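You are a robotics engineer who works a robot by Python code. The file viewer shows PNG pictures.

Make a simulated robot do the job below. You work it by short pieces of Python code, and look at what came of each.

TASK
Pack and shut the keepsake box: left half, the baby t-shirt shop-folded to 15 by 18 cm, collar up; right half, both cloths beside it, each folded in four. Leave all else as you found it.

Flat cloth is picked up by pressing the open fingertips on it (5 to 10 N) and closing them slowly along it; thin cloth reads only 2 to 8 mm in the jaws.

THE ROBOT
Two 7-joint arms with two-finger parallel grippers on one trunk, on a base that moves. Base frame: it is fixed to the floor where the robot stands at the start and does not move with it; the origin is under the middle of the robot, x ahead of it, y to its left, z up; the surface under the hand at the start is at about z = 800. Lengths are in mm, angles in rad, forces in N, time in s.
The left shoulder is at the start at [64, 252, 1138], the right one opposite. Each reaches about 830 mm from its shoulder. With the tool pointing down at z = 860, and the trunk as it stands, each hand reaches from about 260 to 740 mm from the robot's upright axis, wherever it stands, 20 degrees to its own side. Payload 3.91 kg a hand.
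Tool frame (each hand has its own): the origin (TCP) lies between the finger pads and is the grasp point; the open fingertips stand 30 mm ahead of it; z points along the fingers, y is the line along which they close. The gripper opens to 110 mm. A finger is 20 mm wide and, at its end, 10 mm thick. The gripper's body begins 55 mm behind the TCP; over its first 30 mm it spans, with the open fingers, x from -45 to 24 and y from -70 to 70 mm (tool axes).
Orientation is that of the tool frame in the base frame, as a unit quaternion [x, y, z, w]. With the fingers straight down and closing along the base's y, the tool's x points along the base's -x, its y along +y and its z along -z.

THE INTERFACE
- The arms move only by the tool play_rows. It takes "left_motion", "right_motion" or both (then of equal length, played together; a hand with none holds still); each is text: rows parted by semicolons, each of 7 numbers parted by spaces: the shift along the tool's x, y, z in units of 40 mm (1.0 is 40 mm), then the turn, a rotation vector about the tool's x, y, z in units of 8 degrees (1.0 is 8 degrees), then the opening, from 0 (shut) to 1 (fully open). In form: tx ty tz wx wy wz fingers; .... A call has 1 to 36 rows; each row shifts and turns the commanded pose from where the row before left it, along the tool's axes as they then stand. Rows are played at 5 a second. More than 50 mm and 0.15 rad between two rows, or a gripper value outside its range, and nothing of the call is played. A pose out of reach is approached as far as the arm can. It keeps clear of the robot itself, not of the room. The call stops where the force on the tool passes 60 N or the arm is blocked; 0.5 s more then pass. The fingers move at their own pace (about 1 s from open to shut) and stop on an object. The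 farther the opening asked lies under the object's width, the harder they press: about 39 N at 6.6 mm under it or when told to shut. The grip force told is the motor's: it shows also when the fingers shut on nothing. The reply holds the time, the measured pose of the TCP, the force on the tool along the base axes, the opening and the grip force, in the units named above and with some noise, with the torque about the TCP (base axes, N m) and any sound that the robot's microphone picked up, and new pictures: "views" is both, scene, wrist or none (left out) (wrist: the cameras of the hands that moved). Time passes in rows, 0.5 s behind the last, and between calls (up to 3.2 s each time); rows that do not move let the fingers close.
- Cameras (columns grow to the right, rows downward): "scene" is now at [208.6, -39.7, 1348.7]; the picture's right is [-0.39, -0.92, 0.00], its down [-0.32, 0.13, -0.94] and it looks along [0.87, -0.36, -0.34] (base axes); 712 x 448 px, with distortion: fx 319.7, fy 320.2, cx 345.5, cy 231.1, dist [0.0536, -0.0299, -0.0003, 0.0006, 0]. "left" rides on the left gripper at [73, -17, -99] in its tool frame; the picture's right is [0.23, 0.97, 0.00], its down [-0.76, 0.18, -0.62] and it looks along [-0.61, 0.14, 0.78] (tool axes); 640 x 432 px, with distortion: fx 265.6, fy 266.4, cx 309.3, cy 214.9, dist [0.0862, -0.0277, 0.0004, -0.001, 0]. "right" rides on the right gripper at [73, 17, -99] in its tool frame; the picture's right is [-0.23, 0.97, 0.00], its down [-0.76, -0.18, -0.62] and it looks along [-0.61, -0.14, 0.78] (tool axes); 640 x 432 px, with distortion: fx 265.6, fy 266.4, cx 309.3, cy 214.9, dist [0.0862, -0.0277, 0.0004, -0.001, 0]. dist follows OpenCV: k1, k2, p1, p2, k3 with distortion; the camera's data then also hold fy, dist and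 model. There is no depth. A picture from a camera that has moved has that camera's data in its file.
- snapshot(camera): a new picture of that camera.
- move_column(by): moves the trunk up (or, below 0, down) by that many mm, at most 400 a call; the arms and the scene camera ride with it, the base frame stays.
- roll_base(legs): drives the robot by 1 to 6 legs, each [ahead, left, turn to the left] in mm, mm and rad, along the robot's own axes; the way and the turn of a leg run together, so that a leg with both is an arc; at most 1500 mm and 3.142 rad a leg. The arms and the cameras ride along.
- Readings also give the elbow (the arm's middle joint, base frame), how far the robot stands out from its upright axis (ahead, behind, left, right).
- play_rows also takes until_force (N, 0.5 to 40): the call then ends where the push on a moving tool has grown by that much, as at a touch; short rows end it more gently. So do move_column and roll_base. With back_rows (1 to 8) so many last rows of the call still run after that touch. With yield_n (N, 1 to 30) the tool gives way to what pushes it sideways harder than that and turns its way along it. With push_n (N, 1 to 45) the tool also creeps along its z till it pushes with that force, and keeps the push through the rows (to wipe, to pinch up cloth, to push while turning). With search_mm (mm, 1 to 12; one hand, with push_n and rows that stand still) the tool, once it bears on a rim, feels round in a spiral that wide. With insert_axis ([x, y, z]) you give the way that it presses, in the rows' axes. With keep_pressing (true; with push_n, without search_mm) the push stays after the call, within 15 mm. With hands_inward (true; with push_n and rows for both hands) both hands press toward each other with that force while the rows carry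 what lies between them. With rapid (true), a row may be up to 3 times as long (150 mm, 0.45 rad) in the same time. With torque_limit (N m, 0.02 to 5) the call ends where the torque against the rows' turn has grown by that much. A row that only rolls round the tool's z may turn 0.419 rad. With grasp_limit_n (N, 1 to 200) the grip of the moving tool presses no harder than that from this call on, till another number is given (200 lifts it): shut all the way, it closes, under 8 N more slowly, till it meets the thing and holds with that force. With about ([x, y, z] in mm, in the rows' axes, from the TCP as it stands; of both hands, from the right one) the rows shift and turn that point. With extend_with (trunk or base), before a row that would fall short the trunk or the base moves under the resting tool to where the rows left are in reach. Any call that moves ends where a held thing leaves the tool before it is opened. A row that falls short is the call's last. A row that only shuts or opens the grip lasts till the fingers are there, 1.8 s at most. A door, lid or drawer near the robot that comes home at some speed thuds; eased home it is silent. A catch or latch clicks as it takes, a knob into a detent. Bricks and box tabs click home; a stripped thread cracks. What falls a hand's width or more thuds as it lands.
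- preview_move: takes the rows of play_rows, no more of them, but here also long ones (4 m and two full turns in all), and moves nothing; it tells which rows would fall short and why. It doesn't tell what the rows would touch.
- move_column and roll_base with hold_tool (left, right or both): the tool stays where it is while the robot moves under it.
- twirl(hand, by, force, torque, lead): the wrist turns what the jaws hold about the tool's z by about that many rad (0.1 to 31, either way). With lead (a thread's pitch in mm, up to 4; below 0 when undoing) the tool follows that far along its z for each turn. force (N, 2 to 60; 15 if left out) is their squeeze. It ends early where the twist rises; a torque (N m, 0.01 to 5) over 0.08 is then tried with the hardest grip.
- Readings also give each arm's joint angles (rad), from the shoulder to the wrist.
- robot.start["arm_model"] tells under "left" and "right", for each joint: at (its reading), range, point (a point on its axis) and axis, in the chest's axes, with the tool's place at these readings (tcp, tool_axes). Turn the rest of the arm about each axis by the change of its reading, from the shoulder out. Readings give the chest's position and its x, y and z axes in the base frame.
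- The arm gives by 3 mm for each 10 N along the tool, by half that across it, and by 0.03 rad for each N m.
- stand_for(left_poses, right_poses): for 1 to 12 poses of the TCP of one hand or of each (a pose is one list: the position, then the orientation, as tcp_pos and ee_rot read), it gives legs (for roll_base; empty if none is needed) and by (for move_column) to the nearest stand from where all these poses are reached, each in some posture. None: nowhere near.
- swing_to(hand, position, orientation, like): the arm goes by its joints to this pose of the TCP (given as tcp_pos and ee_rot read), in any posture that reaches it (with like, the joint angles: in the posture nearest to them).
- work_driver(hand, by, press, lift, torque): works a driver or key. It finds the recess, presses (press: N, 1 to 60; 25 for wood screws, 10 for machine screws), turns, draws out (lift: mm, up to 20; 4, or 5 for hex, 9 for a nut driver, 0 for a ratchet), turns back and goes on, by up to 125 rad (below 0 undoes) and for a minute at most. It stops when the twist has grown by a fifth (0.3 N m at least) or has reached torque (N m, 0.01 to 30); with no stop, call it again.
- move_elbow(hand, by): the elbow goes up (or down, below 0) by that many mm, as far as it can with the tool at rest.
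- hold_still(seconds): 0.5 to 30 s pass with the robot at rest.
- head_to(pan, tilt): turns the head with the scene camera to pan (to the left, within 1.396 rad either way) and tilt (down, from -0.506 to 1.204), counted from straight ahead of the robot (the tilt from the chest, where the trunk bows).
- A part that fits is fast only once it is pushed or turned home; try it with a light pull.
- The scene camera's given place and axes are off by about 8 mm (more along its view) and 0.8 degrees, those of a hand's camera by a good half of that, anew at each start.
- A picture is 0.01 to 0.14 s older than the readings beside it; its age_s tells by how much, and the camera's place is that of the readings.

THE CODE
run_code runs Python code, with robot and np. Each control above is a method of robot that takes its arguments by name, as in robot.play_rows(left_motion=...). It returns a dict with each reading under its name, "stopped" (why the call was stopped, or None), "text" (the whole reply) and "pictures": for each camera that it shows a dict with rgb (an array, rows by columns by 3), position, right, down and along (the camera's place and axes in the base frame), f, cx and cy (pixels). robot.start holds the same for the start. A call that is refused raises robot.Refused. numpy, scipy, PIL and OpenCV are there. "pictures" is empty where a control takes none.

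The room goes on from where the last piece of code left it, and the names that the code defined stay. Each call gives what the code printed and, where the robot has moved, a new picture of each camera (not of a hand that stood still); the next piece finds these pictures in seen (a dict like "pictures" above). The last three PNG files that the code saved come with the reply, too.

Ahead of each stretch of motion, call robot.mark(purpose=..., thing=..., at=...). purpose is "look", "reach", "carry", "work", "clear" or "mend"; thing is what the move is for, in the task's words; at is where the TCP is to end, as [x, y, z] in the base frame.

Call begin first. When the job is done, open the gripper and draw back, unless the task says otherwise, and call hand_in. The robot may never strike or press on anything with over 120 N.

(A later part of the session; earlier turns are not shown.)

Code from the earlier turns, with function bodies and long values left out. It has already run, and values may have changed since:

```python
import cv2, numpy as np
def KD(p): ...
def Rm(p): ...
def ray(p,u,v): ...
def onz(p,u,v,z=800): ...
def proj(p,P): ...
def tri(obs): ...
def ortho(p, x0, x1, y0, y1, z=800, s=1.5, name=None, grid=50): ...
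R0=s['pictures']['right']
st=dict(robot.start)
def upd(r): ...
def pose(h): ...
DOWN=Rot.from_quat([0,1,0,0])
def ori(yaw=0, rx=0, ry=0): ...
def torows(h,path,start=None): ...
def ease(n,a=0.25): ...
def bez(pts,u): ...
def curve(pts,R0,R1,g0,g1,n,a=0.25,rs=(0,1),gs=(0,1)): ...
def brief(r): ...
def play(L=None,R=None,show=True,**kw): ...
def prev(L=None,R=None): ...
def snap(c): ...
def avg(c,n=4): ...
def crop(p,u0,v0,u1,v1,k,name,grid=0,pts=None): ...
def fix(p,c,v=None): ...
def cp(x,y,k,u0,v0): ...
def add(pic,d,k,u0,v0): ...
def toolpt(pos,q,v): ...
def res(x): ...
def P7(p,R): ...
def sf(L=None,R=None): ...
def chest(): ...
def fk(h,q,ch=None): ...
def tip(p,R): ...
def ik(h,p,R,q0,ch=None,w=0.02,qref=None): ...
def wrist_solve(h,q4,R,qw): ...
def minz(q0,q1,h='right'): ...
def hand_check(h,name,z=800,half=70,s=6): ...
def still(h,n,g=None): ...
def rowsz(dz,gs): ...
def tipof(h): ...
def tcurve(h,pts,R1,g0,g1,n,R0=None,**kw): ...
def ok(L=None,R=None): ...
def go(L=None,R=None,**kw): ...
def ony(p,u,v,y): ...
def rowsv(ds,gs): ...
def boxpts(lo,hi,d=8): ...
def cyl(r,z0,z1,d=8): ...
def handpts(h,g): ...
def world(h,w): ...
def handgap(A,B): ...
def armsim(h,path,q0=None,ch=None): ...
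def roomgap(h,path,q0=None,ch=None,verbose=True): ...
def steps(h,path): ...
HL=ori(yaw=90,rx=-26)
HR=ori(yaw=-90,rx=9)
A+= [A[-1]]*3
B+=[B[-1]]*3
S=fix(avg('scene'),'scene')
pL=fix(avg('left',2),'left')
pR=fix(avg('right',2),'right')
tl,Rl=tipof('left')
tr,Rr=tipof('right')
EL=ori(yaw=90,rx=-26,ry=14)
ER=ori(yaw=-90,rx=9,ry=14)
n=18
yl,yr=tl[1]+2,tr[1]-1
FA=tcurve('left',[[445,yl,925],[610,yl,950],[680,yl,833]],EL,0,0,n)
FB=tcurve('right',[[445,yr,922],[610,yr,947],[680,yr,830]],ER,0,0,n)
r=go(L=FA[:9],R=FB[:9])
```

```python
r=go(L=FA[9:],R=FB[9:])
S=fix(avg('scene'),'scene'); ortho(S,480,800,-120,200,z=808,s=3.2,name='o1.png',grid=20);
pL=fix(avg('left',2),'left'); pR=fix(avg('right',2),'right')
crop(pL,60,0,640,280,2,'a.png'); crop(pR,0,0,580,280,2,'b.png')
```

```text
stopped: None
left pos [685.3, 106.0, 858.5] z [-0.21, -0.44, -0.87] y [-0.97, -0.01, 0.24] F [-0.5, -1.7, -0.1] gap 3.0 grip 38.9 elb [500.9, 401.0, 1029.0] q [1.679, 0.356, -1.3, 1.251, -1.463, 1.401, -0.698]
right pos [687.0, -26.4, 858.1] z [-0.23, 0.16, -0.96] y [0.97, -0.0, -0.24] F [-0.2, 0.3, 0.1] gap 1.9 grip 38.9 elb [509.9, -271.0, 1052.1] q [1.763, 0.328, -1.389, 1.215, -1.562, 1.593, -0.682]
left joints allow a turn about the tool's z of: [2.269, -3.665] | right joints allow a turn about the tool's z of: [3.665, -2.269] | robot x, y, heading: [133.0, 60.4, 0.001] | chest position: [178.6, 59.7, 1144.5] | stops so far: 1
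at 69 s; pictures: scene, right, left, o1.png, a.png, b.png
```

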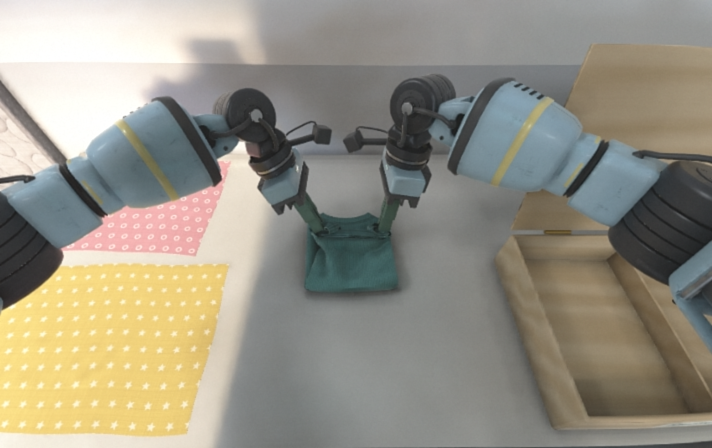

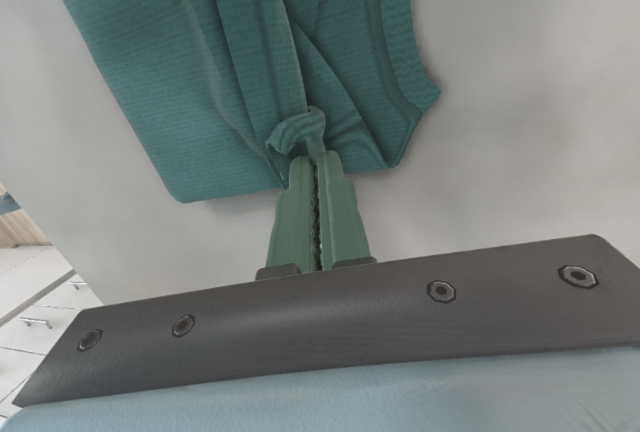

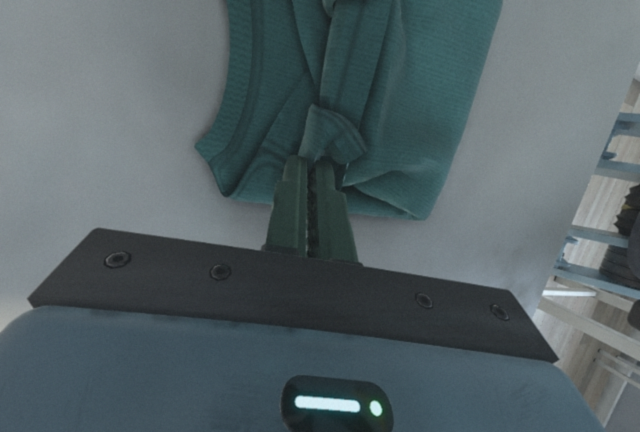

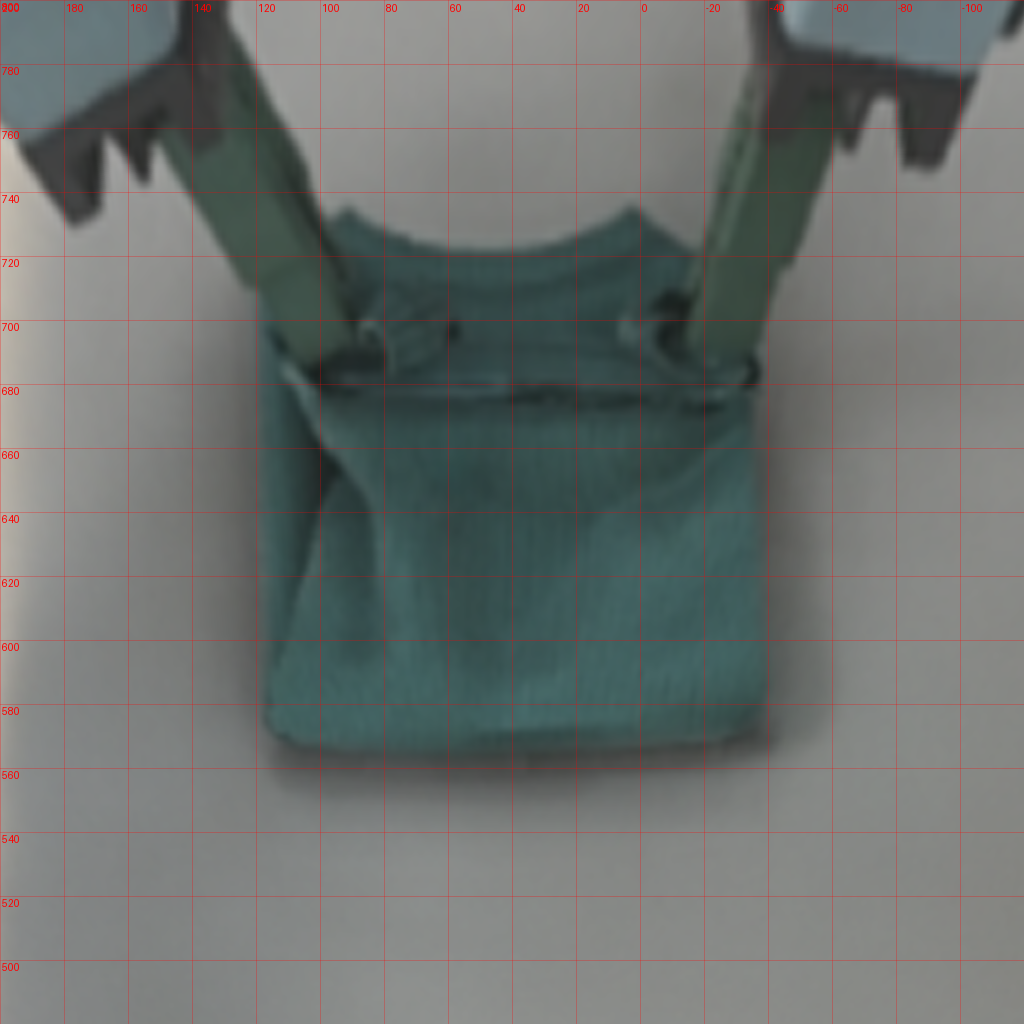

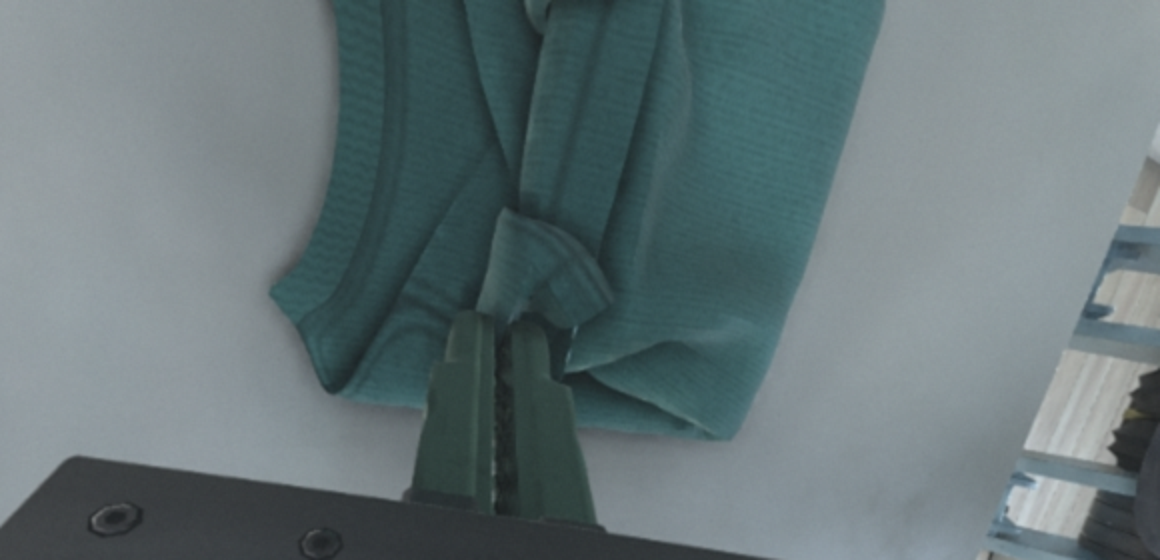

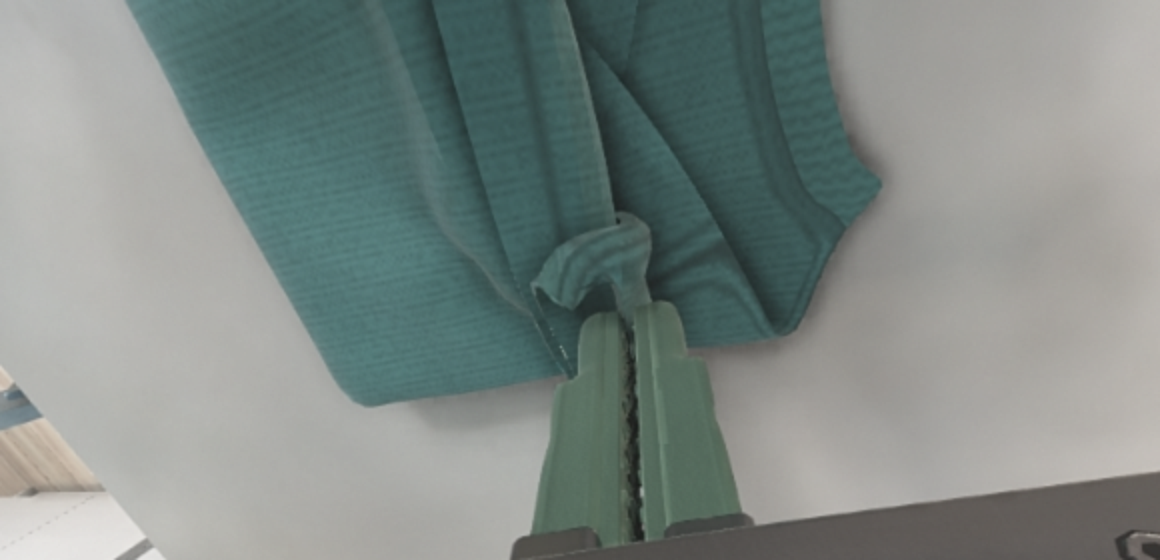

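```python
tl,Rl=tipof('left'); tr,Rr=tipof('right'); print(tl,tr)
def rel(h,t,R,dy):
    return [(tip(t+[3,dy*.3,6],R),R,0),(tip(t+[5,dy*.5,9],R),R,10),(tip(t+[8,dy*.5,10],R),R,18)]+tcurve(h,[t+[8,dy*.5,10],t+[30,dy*.6,10],t+[36,dy,36]],R,18,22,4,R0=R)
A=rel('left',tl,Rl,12); B=rel('right',tr,Rr,0)
roomgap('right',B)
robot.mark(purpose='clear',thing='baby t-shirt, hem',at=B[-1][0].round().tolist())
r=go(L=A,R=B)
S=fix(avg('scene'),'scene'); ortho(S,480,800,-120,200,z=808,s=3.2,name='o1.png',grid=20);
pL=fix(avg('left',2),'left'); pR=fix(avg('right',2),'right')
crop(pL,60,0,640,280,2,'a.png'); crop(pR,0,0,580,280,2,'b.png')
```

```text
[678.92  92.86 832.29] [679.95 -21.66 829.33]
right hand-lid 111 hand-box 148 arm-lid 17 arm-box 127 lowest 831 ikerr 0.0 q end [ 1.84  0.24 -1.37  1.   -1.54  1.66 -0.79] elbow [ 521. -242. 1076.]
stopped: None
left pos [722.4, 118.1, 894.3] z [-0.22, -0.43, -0.87] y [-0.97, -0.01, 0.24] F [-0.2, -1.6, -0.4] gap 21.1 grip 0.0 elb [512.9, 381.1, 1054.0] q [1.761, 0.295, -1.271, 1.061, -1.417, 1.496, -0.799]
right pos [723.4, -25.6, 893.9] z [-0.24, 0.16, -0.96] y [0.97, -0.0, -0.25] F [-0.3, -0.1, 0.0] gap 21.3 grip 0.0 elb [522.1, -241.1, 1075.8] q [1.843, 0.234, -1.368, 0.991, -1.532, 1.665, -0.796]
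left joints allow a turn about the tool's z of: [2.094, -3.84] | right joints allow a turn about the tool's z of: [3.84, -2.094] | robot x, y, heading: [133.0, 60.4, 0.001] | chest position: [178.7, 59.8, 1144.4] | stops so far: 1
at 72 s; pictures: scene, right, left, o1.png, a.png, b.png
```

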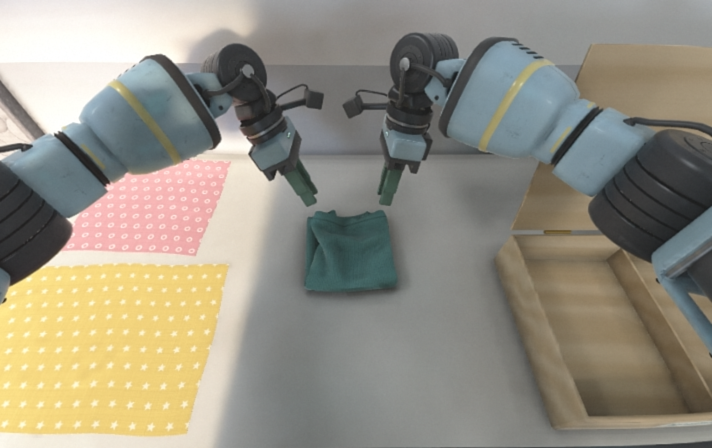

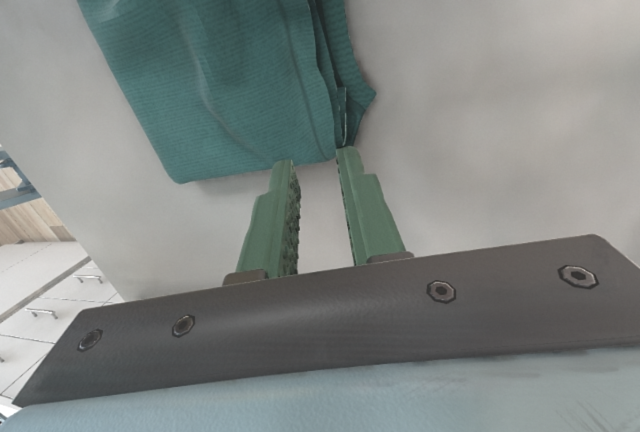

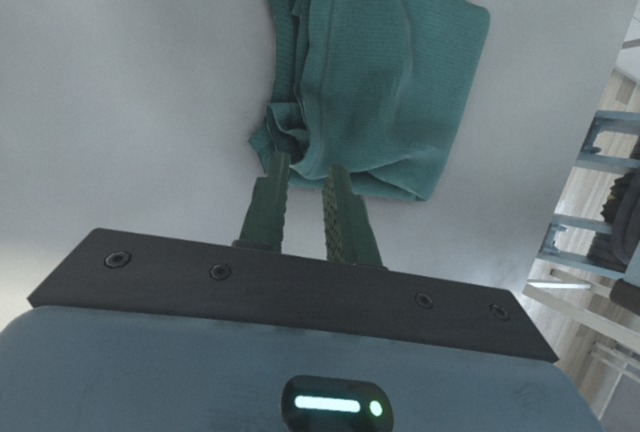

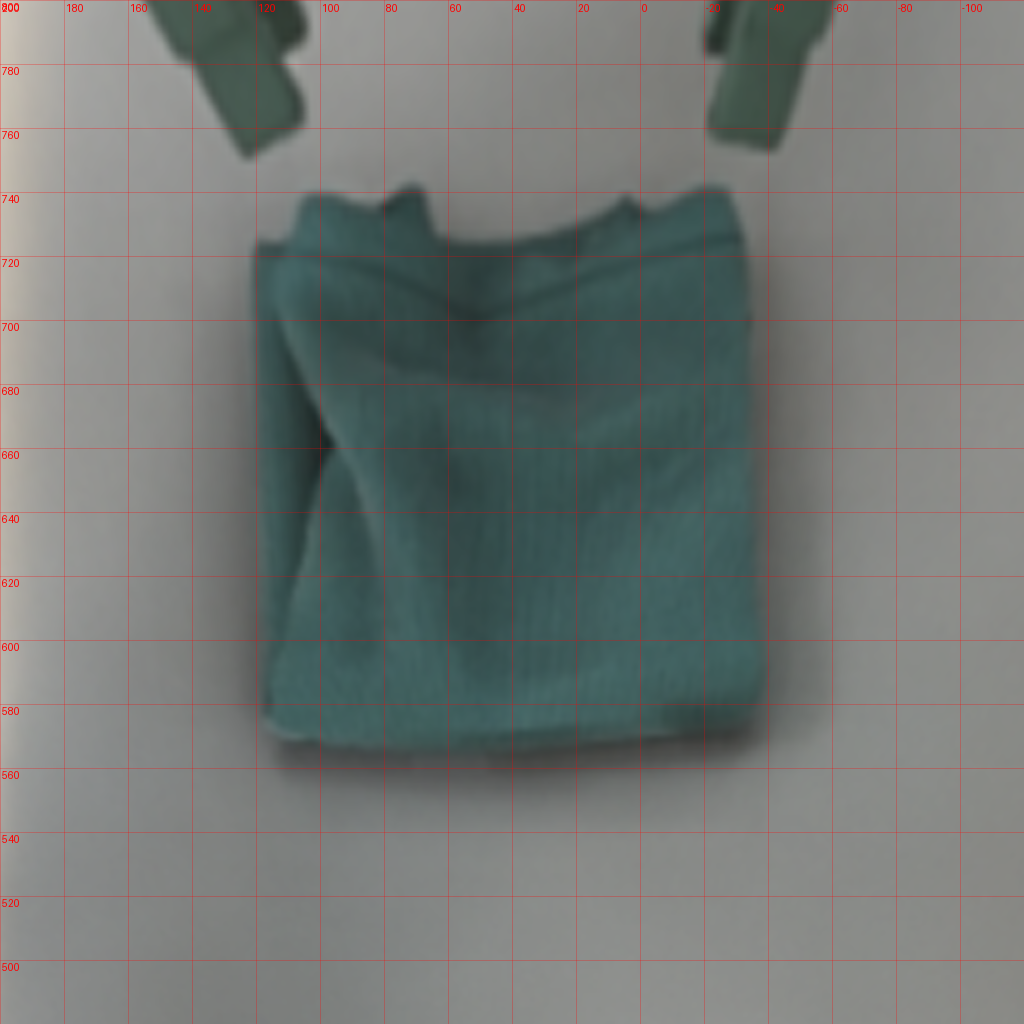

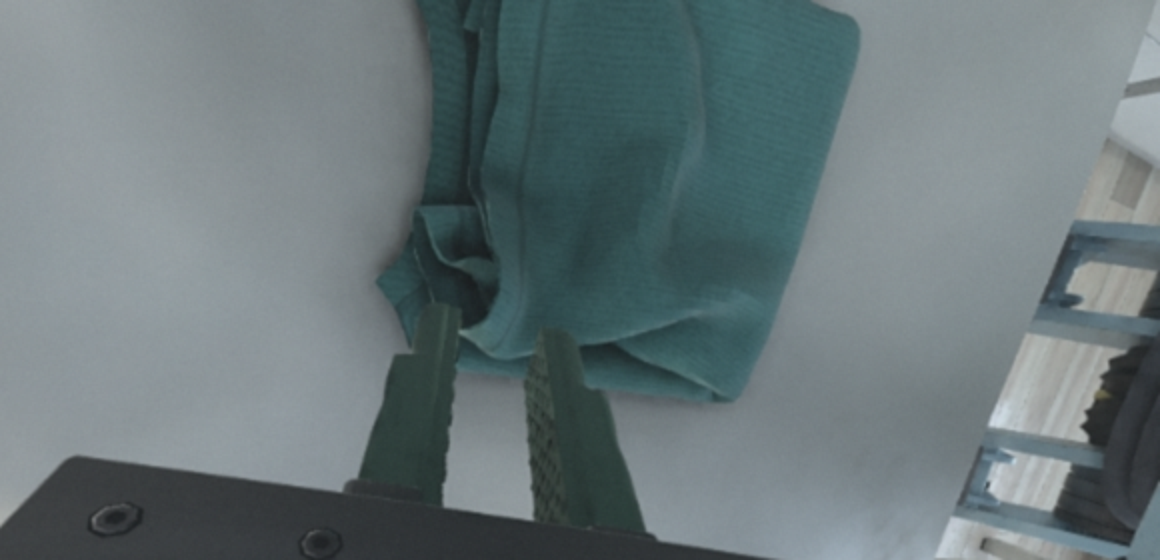

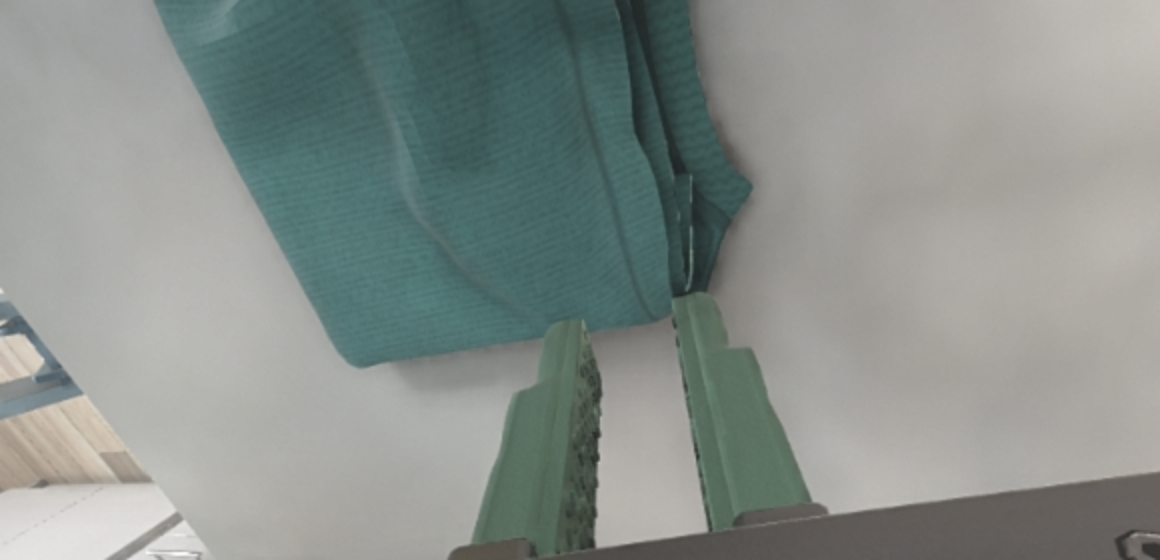

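```python
RP=ori(yaw=-90,ry=-4)
n=13
A=tcurve('left',[[660,220,930],[520,330,960]],ori(yaw=10),21,28,n)
B=tcurve('right',[[660,-10,890],[577,41,890],[577,41,838]],RP,21,36,n)
print(handgap(A,B),steps('left',A),steps('right',B)); roomgap('right',B)
robot.mark(purpose='reach',thing='folded baby t-shirt, middle of the fold',at=[577,41,833])
r=go(L=A,R=B)
pR=hand_check('right','b.png',z=808)
```

```text
[ 11.  18.  26.  35.  43.  54.  70.  75.  79.  91. 109. 124. 133.] (np.float64(30.1), 0.144) (np.float64(17.7), 0.034)
right hand-lid 120 hand-box 168 arm-lid 22 arm-box 128 lowest 836 ikerr 0.0 q end [ 1.79  0.31 -1.53  1.82 -1.88  1.59 -0.06] elbow [ 513. -264. 1057.]
stopped: None
left pos [520.0, 330.9, 988.9] z [-0.0, -0.0, -1.0] y [-0.17, 0.98, -0.0] F [0.2, -0.1, -0.3] gap 27.0 grip 0.1 elb [373.0, 595.0, 1114.2] q [1.848, 1.094, -1.203, 2.262, -1.506, 1.777, -1.81]
right pos [575.0, 40.7, 867.4] z [0.07, 0.0, -1.0] y [1.0, 0.0, 0.07] F [0.0, -0.1, 0.2] gap 35.4 grip 0.1 elb [513.1, -264.0, 1058.0] q [1.792, 0.307, -1.536, 1.82, -1.876, 1.585, -0.07]
left joints allow a turn about the tool's z of: [1.047, -4.712] | right joints allow a turn about the tool's z of: [3.316, -2.967] | robot x, y, heading: [133.0, 60.5, 0.001] | chest position: [178.7, 59.9, 1145.6] | stops so far: 1
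at 75 s; pictures: scene, right, left, b.png
```

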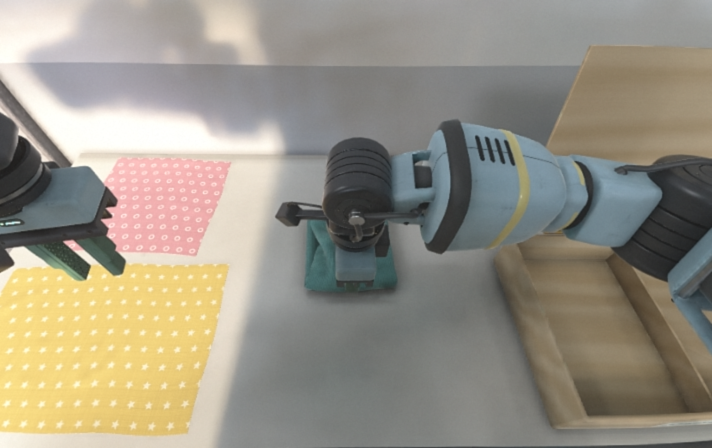

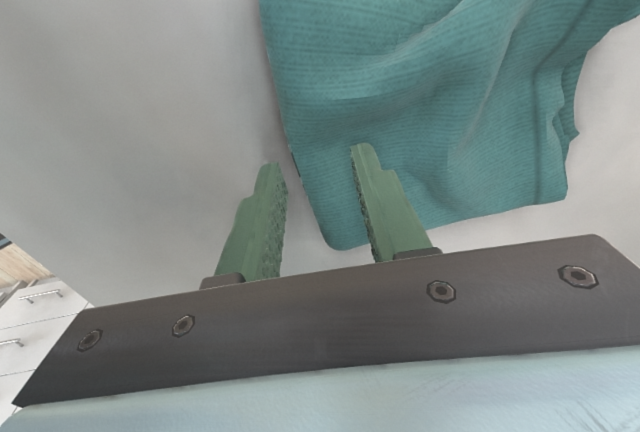

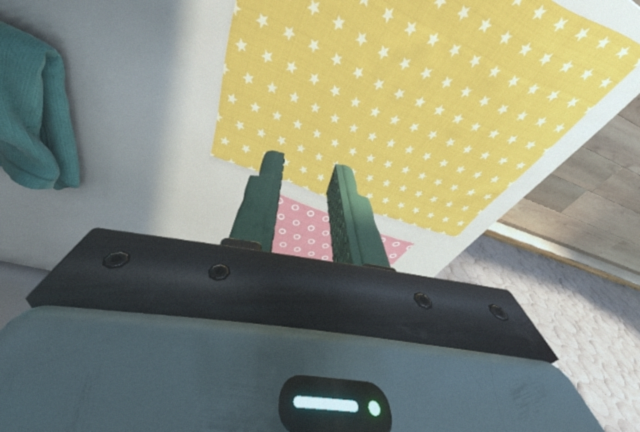

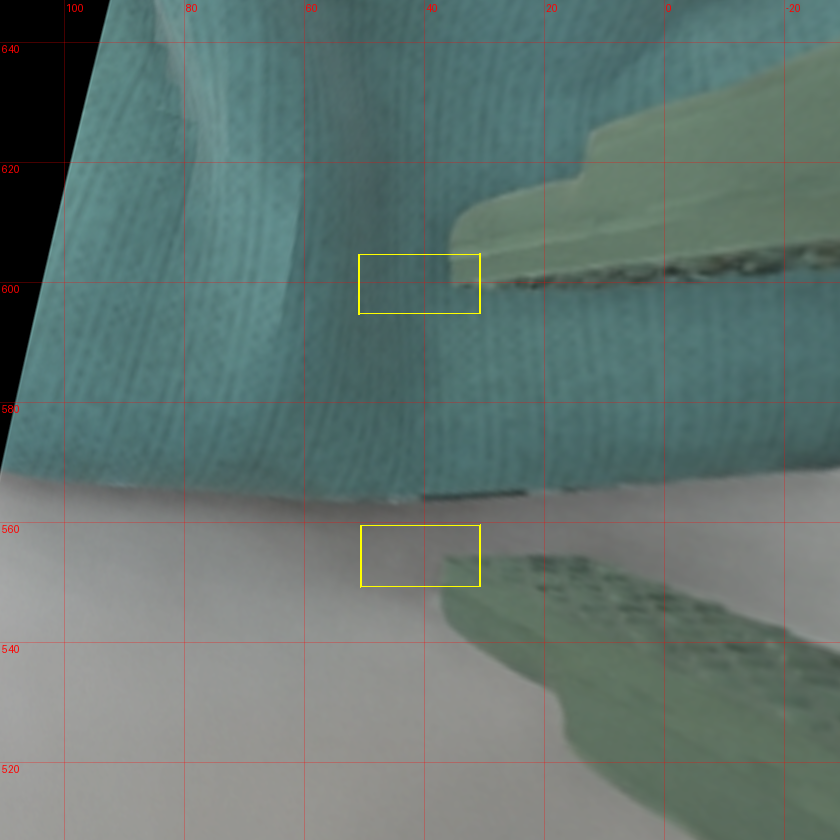

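```python
B=tcurve('right',[[574,41,810]],RP,36,36,4); B+=[B[-1]]*3
robot.mark(purpose='work',thing='folded baby t-shirt, pinch the fold',at=[573,41,832])
r=go(R=B,push_n=7); print(tipof('right')[0])
pR=fix(avg('right',2),'right'); crop(pR,160,20,460,260,4,'a.png')
if st['right_ft_force'][2]>4:
    r=upd(robot.play_rows(right_motion=rowsz([],[31,26,21,16,11,5,0,0]),push_n=7)); brief(r)
pR=fix(avg('right',2),'right'); crop(pR,160,20,460,260,4,'b.png')
```

```text
stopped: None
left pos [519.7, 330.4, 989.0] z [-0.0, -0.0, -1.0] y [-0.17, 0.99, -0.0] F [0.0, -0.2, -0.2] gap 27.0 grip 0.0 elb [373.0, 595.0, 1114.2] q [1.848, 1.093, -1.204, 2.264, -1.508, 1.775, -1.806]
right pos [573.0, 41.4, 833.5] z [0.08, 0.0, -1.0] y [1.0, -0.0, 0.08] F [0.1, -0.7, 7.5] gap 35.4 grip 0.0 elb [508.0, -263.1, 1040.9] q [1.74, 0.304, -1.58, 1.803, -1.953, 1.534, -0.061]
right joints allow a turn about the tool's z of: [3.316, -2.967] | robot x, y, heading: [133.1, 60.5, 0.001] | chest position: [178.4, 59.9, 1145.7] | stops so far: 1
[575.5   41.44 803.6 ]
stopped: None
left pos [519.6, 330.5, 989.3] z [-0.0, -0.0, -1.0] y [-0.17, 0.99, -0.0] F [0.1, -0.1, -0.1] gap 27.0 grip 0.0 elb [373.1, 594.0, 1113.9] q [1.85, 1.093, -1.203, 2.264, -1.508, 1.777, -1.806]
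right pos [572.2, 41.9, 834.4] z [0.08, 0.0, -1.0] y [1.0, -0.0, 0.08] F [-0.2, 0.3, 6.9] gap 3.5 grip 38.8 elb [509.0, -262.0, 1041.1] q [1.742, 0.302, -1.578, 1.801, -1.946, 1.538, -0.063]
right joints allow a turn about the tool's z of: [3.316, -2.967] | robot x, y, heading: [133.0, 60.4, 0.001] | chest position: [178.3, 60.0, 1145.7] | stops so far: 1
at 80 s; pictures: scene, right, a.png, b.png
```

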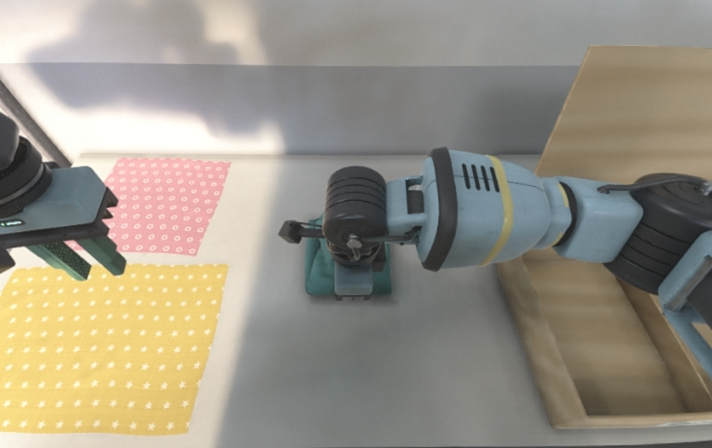

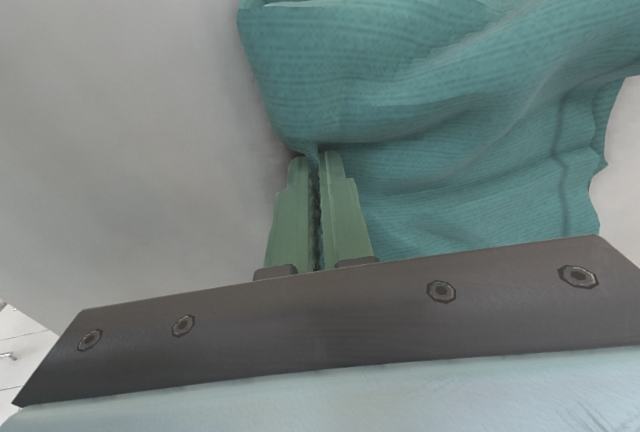

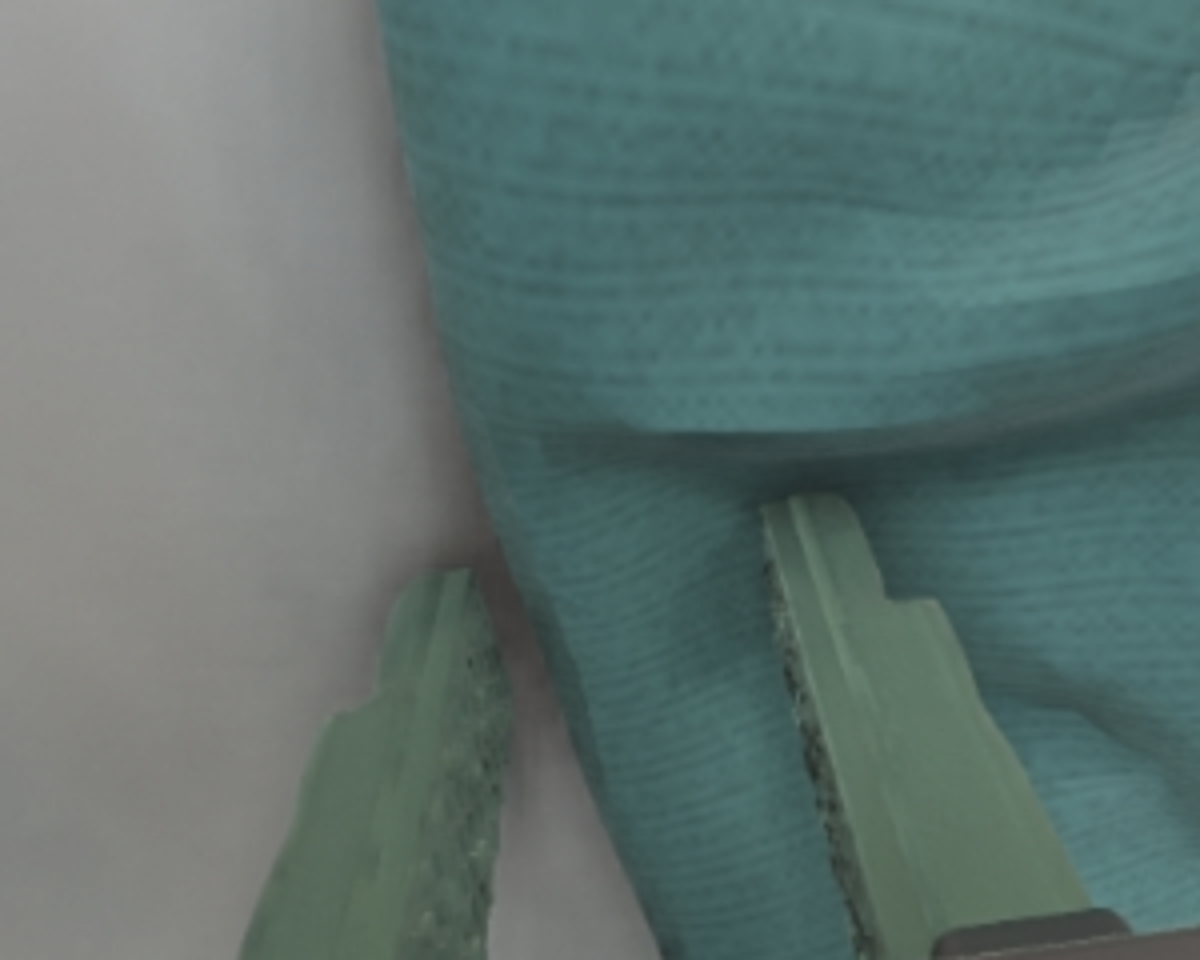

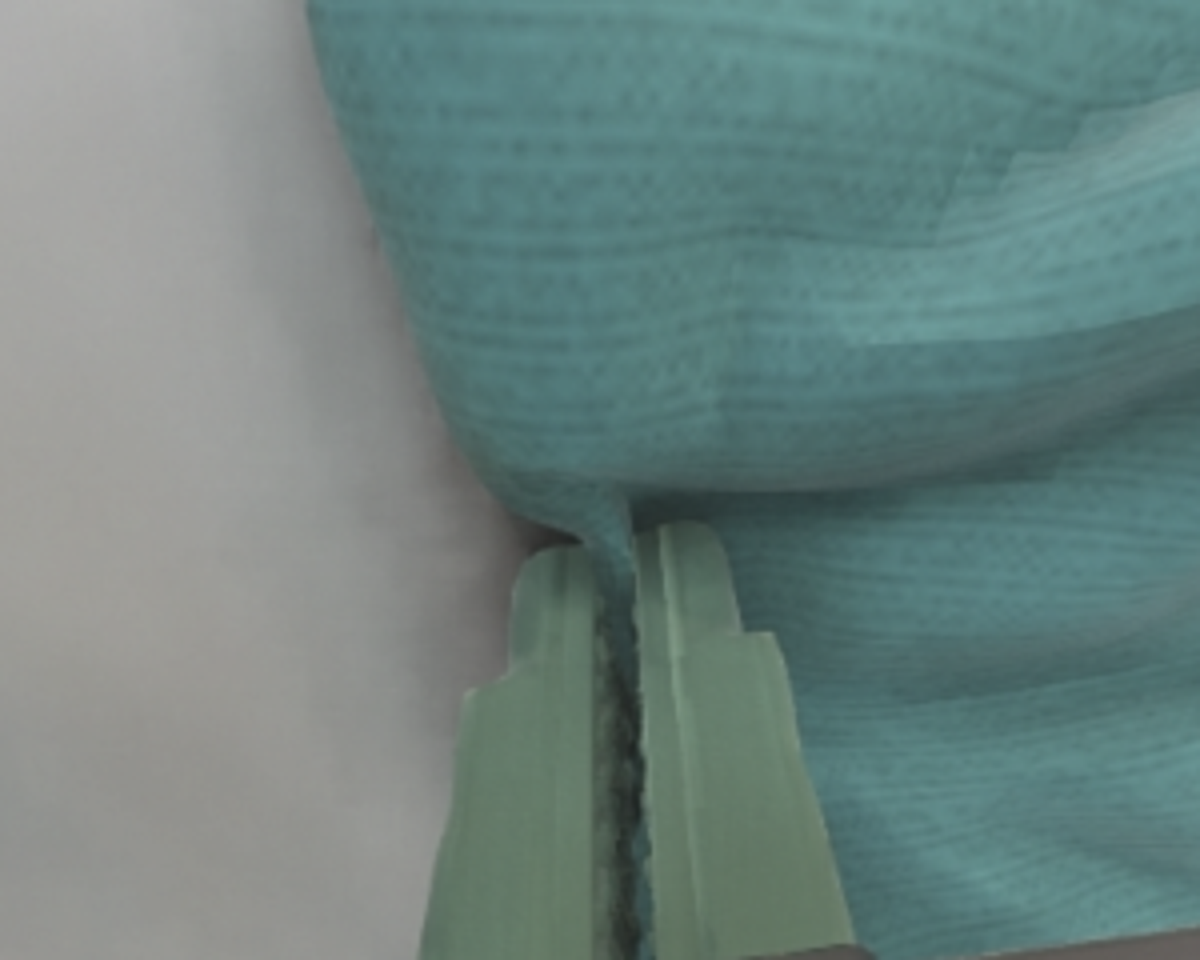

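```python
B=tcurve('right',[[590,41,880],[640,41,930],[630,41,1010]],ori(yaw=-90),0,0,12)
robot.mark(purpose='carry',thing='folded baby t-shirt',at=[420,-317,850])
r=go(R=B)
S=fix(avg('scene'),'scene'); crop(S,230,60,480,300,4,'a.png')
pL=fix(avg('left',2),'left'); crop(pL,0,0,320,280,3,'b.png')
```

```text
stopped: None
left pos [519.9, 330.4, 989.0] z [-0.0, -0.0, -1.0] y [-0.17, 0.99, -0.0] F [0.1, -0.2, -0.1] gap 27.0 grip 0.1 elb [373.1, 594.0, 1113.9] q [1.847, 1.093, -1.204, 2.264, -1.51, 1.775, -1.806]
right pos [630.3, 40.9, 1036.3] z [-0.0, 0.0, -1.0] y [1.0, -0.01, -0.0] F [0.0, -0.2, -0.8] gap 3.5 grip 38.7 elb [525.0, -242.9, 1169.2] q [2.119, 0.243, -1.412, 1.543, -1.492, 1.751, -0.251]
right joints allow a turn about the tool's z of: [3.316, -2.618] | robot x, y, heading: [133.0, 60.4, 0.001] | chest position: [178.2, 59.9, 1146.1] | stops so far: 1
at 84 s; pictures: scene, right, a.png, b.png
```

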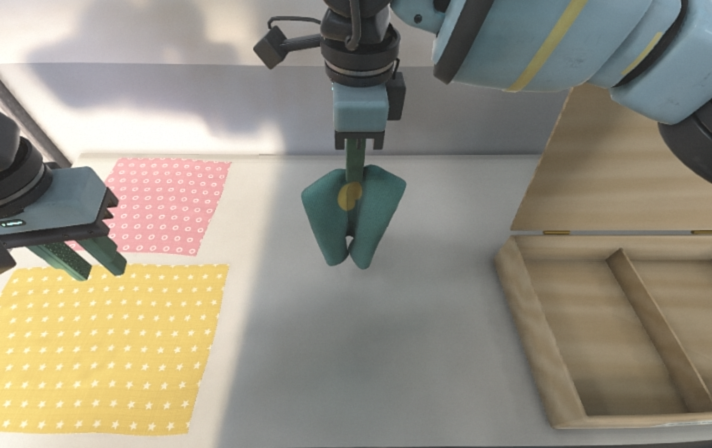

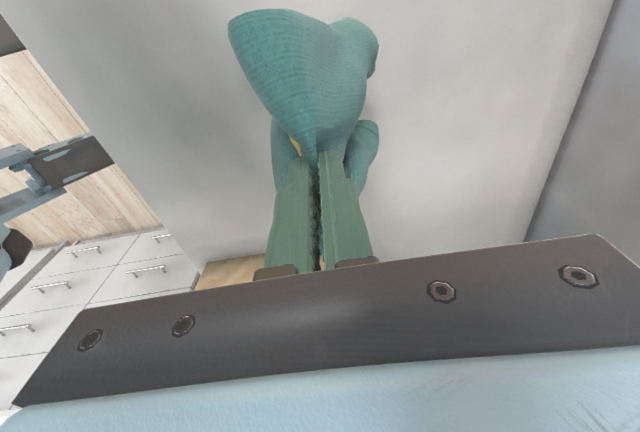

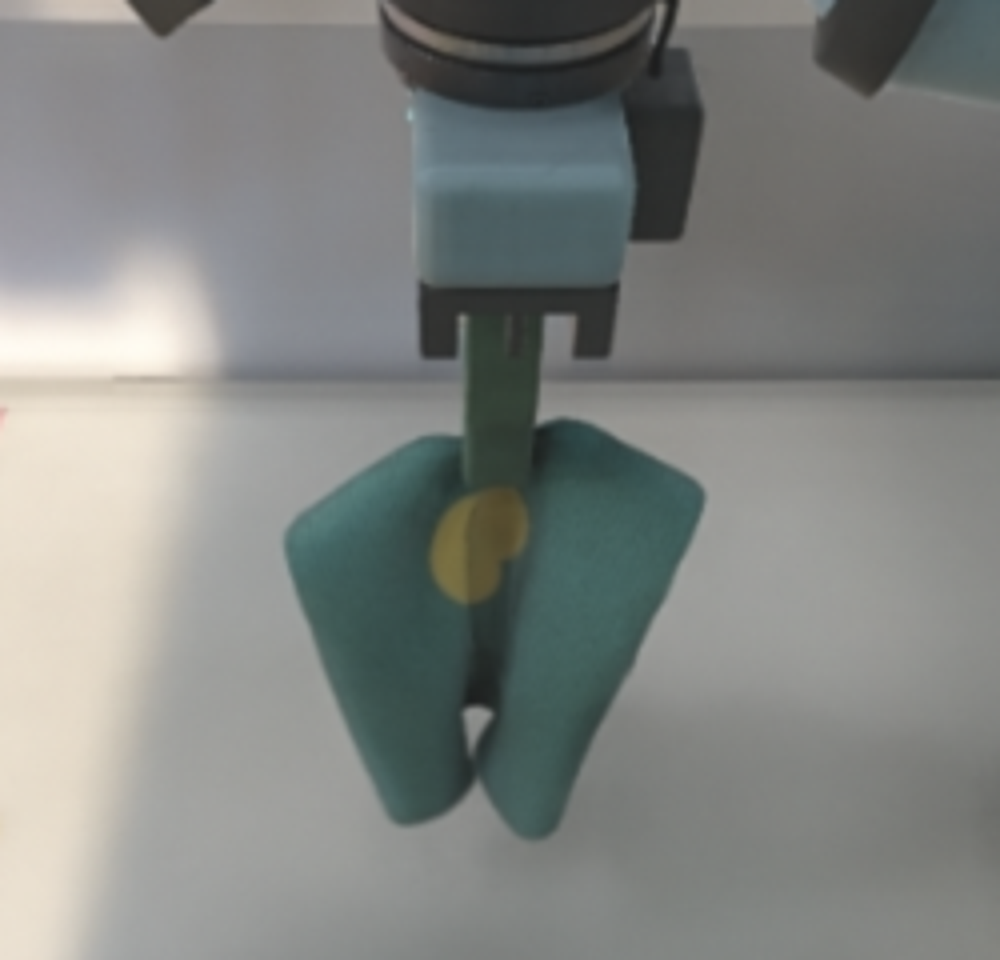

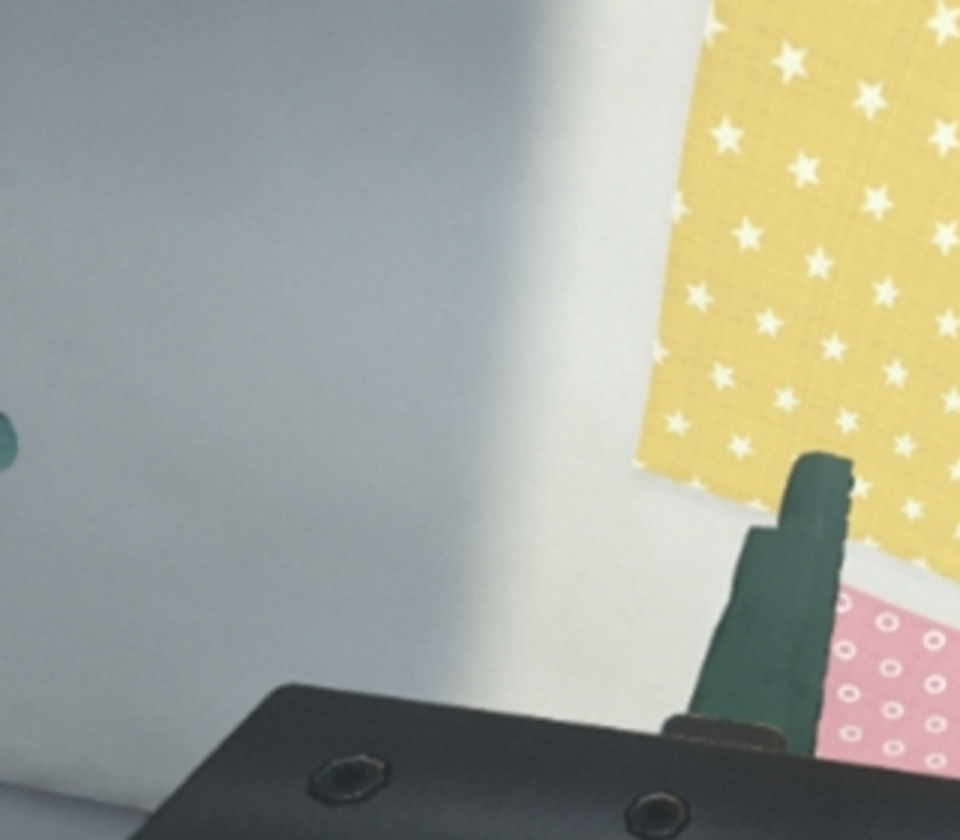

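```python
Rf=fix(R0,'right')
print('right wall foot',onz(Rf,65,0,0),onz(Rf,135,103,0), 'skirt',onz(Rf,80,0,0),onz(Rf,148,100,0))
r=upd(robot.roll_base(legs=[[-140,-60,0]])); brief(r)
def yawpath(h,pts,y0,y1,ry0,ry1,g,n,rs=(0,1),ts=(0,1),a=0.2,rx0=0,rx1=0):
    t,R=tipof(h); C=curve([t]+list(pts) if len(pts) and not isinstance(pts,tuple) else list(pts),DOWN,DOWN,0,0,n,a=a); out=[]
    for (p,_,_),e in zip(C,ease(n,a)):
        f=np.clip((e-rs[0])/(rs[1]-rs[0]),0,1); k=np.clip((e-ts[0])/(ts[1]-ts[0]),0,1)
        Q=ori(yaw=y0+(y1-y0)*f,ry=ry0+(ry1-ry0)*k,rx=rx0+(rx1-rx0)*k); out.append((tip(p,Q),Q,g))
    return out
B1=yawpath('right',[[500,-40,1080],[540,-200,1085],[588,-317,1085],[588,-317,1030]],-90,-270,0,-12,0,28,a=0.12,ts=(.4,1))
B2=yawpath('right',([588,-317,1030],[592,-317,940],[520,-317,870],[432,-317,824]),-270,-270,-12,-16,0,8)
print(steps('right',B1)); roomgap('right',B1+B2); print(ok(R=B1+B2))
print(np.array([s[0] for s in armsim('right',B1+B2)])[::4].round(2))
```

```text
right wall foot [  120.94 -1176.49     0.  ] [  464.46 -1163.39     0.  ] skirt [  131.93 -1127.03     0.  ] [  464.89 -1103.24     0.  ]
stopped: None
left pos [382.6, 269.8, 988.9] z [-0.0, -0.0, -1.0] y [-0.17, 0.99, -0.0] F [0.0, -0.1, 0.0] gap 27.0 grip 0.1 elb [235.8, 534.0, 1114.0] q [1.848, 1.093, -1.204, 2.264, -1.51, 1.775, -1.806]
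right pos [493.3, -20.5, 1035.9] z [-0.0, 0.0, -1.0] y [1.0, -0.01, -0.0] F [-0.1, 0.0, -0.4] gap 3.5 grip 39.3 elb [385.9, -304.1, 1169.0] q [2.119, 0.244, -1.412, 1.541, -1.494, 1.751, -0.253]
robot x, y, heading: [-3.7, 0.5, -0.002] | chest position: [40.5, -0.4, 1146.1] | stops so far: 1
(np.float64(13.9), 0.124)
right hand-lid 55 hand-box 19 arm-lid 130 arm-box 114 lowest 821 ikerr 0.0 q end [ 1.81  1.24 -1.67  2.23 -2.08  1.23  2.66] elbow [ 190. -557. 1103.]
True
[[ 2.13  0.25 -1.41  1.54 -1.49  1.76 -0.22]
 [ 2.18  0.31 -1.39  1.53 -1.44  1.8   0.14]
 [ 2.22  0.41 -1.39  1.52 -1.41  1.83  0.53]
 [ 2.25  0.52 -1.41  1.52 -1.41  1.83  0.91]
 [ 2.26  0.64 -1.43  1.54 -1.45  1.8   1.29]
 [ 2.26  0.74 -1.45  1.53 -1.51  1.76  1.66]
 [ 2.23  0.83 -1.46  1.52 -1.57  1.68  2.04]
 [ 2.16  0.88 -1.48  1.57 -1.63  1.59  2.26]
 [ 1.93  1.09 -1.59  1.96 -1.86  1.33  2.48]]
at 88 s; pictures: scene, right, left
```

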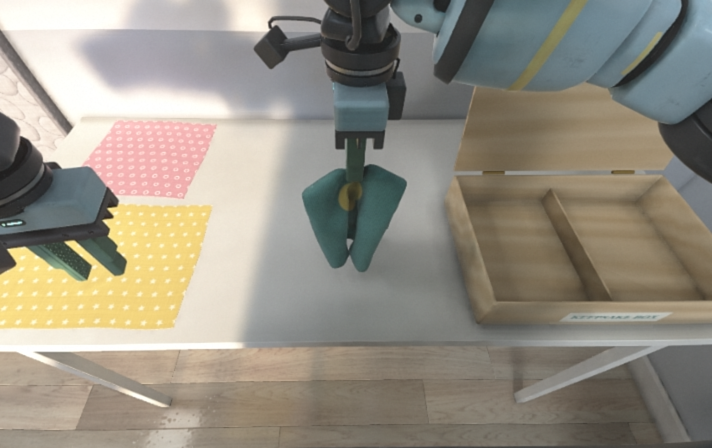

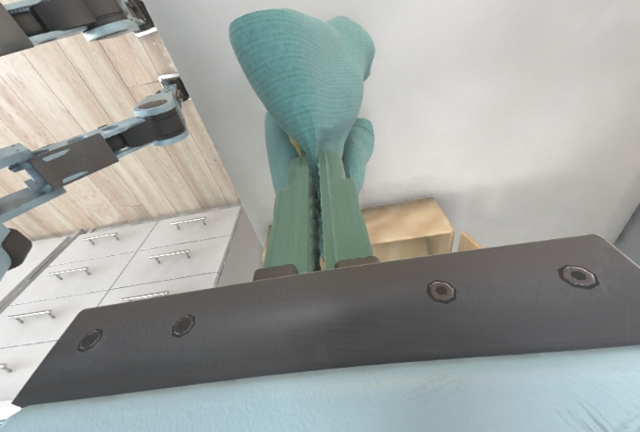

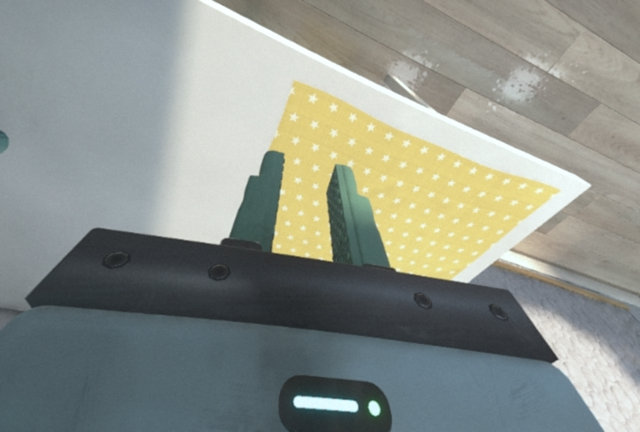

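```python
robot.mark(purpose='carry',thing='folded baby t-shirt, to the left half of the box',at=[425,-317,853])
r=go(R=B1)
S=fix(avg('scene'),'scene'); crop(S,430,60,712,340,4,'a.png')
pR=fix(avg('right',2),'right')
BX=[[380,-222,872],[630,-222,872],[630,-607,872],[380,-607,872],[380,-414,840],[630,-414,840],[380,-222,804],[630,-222,804],[630,-412,804],[380,-412,804]]
crop(pR,0,0,640,280,2,'b.png',pts=proj(pR,BX))
```

```text
stopped: None
left pos [381.9, 269.5, 989.2] z [-0.0, -0.0, -1.0] y [-0.17, 0.99, -0.0] F [-0.1, -0.1, 0.0] gap 27.0 grip 0.0 elb [234.9, 534.1, 1114.0] q [1.848, 1.093, -1.204, 2.264, -1.508, 1.775, -1.806]
right pos [580.4, -317.3, 1060.3] z [0.21, 0.0, -0.98] y [-0.98, 0.01, -0.21] F [0.1, 0.1, -0.5] gap 3.5 grip 39.3 elb [288.9, -487.0, 1190.9] q [2.265, 0.867, -1.58, 1.548, -1.557, 1.578, 2.257]
right joints allow a turn about the tool's z of: [0.698, -5.236] | robot x, y, heading: [-3.9, 0.4, -0.002] | chest position: [40.0, -0.6, 1145.9] | stops so far: 1
at 96 s; pictures: scene, right, a.png, b.png
```

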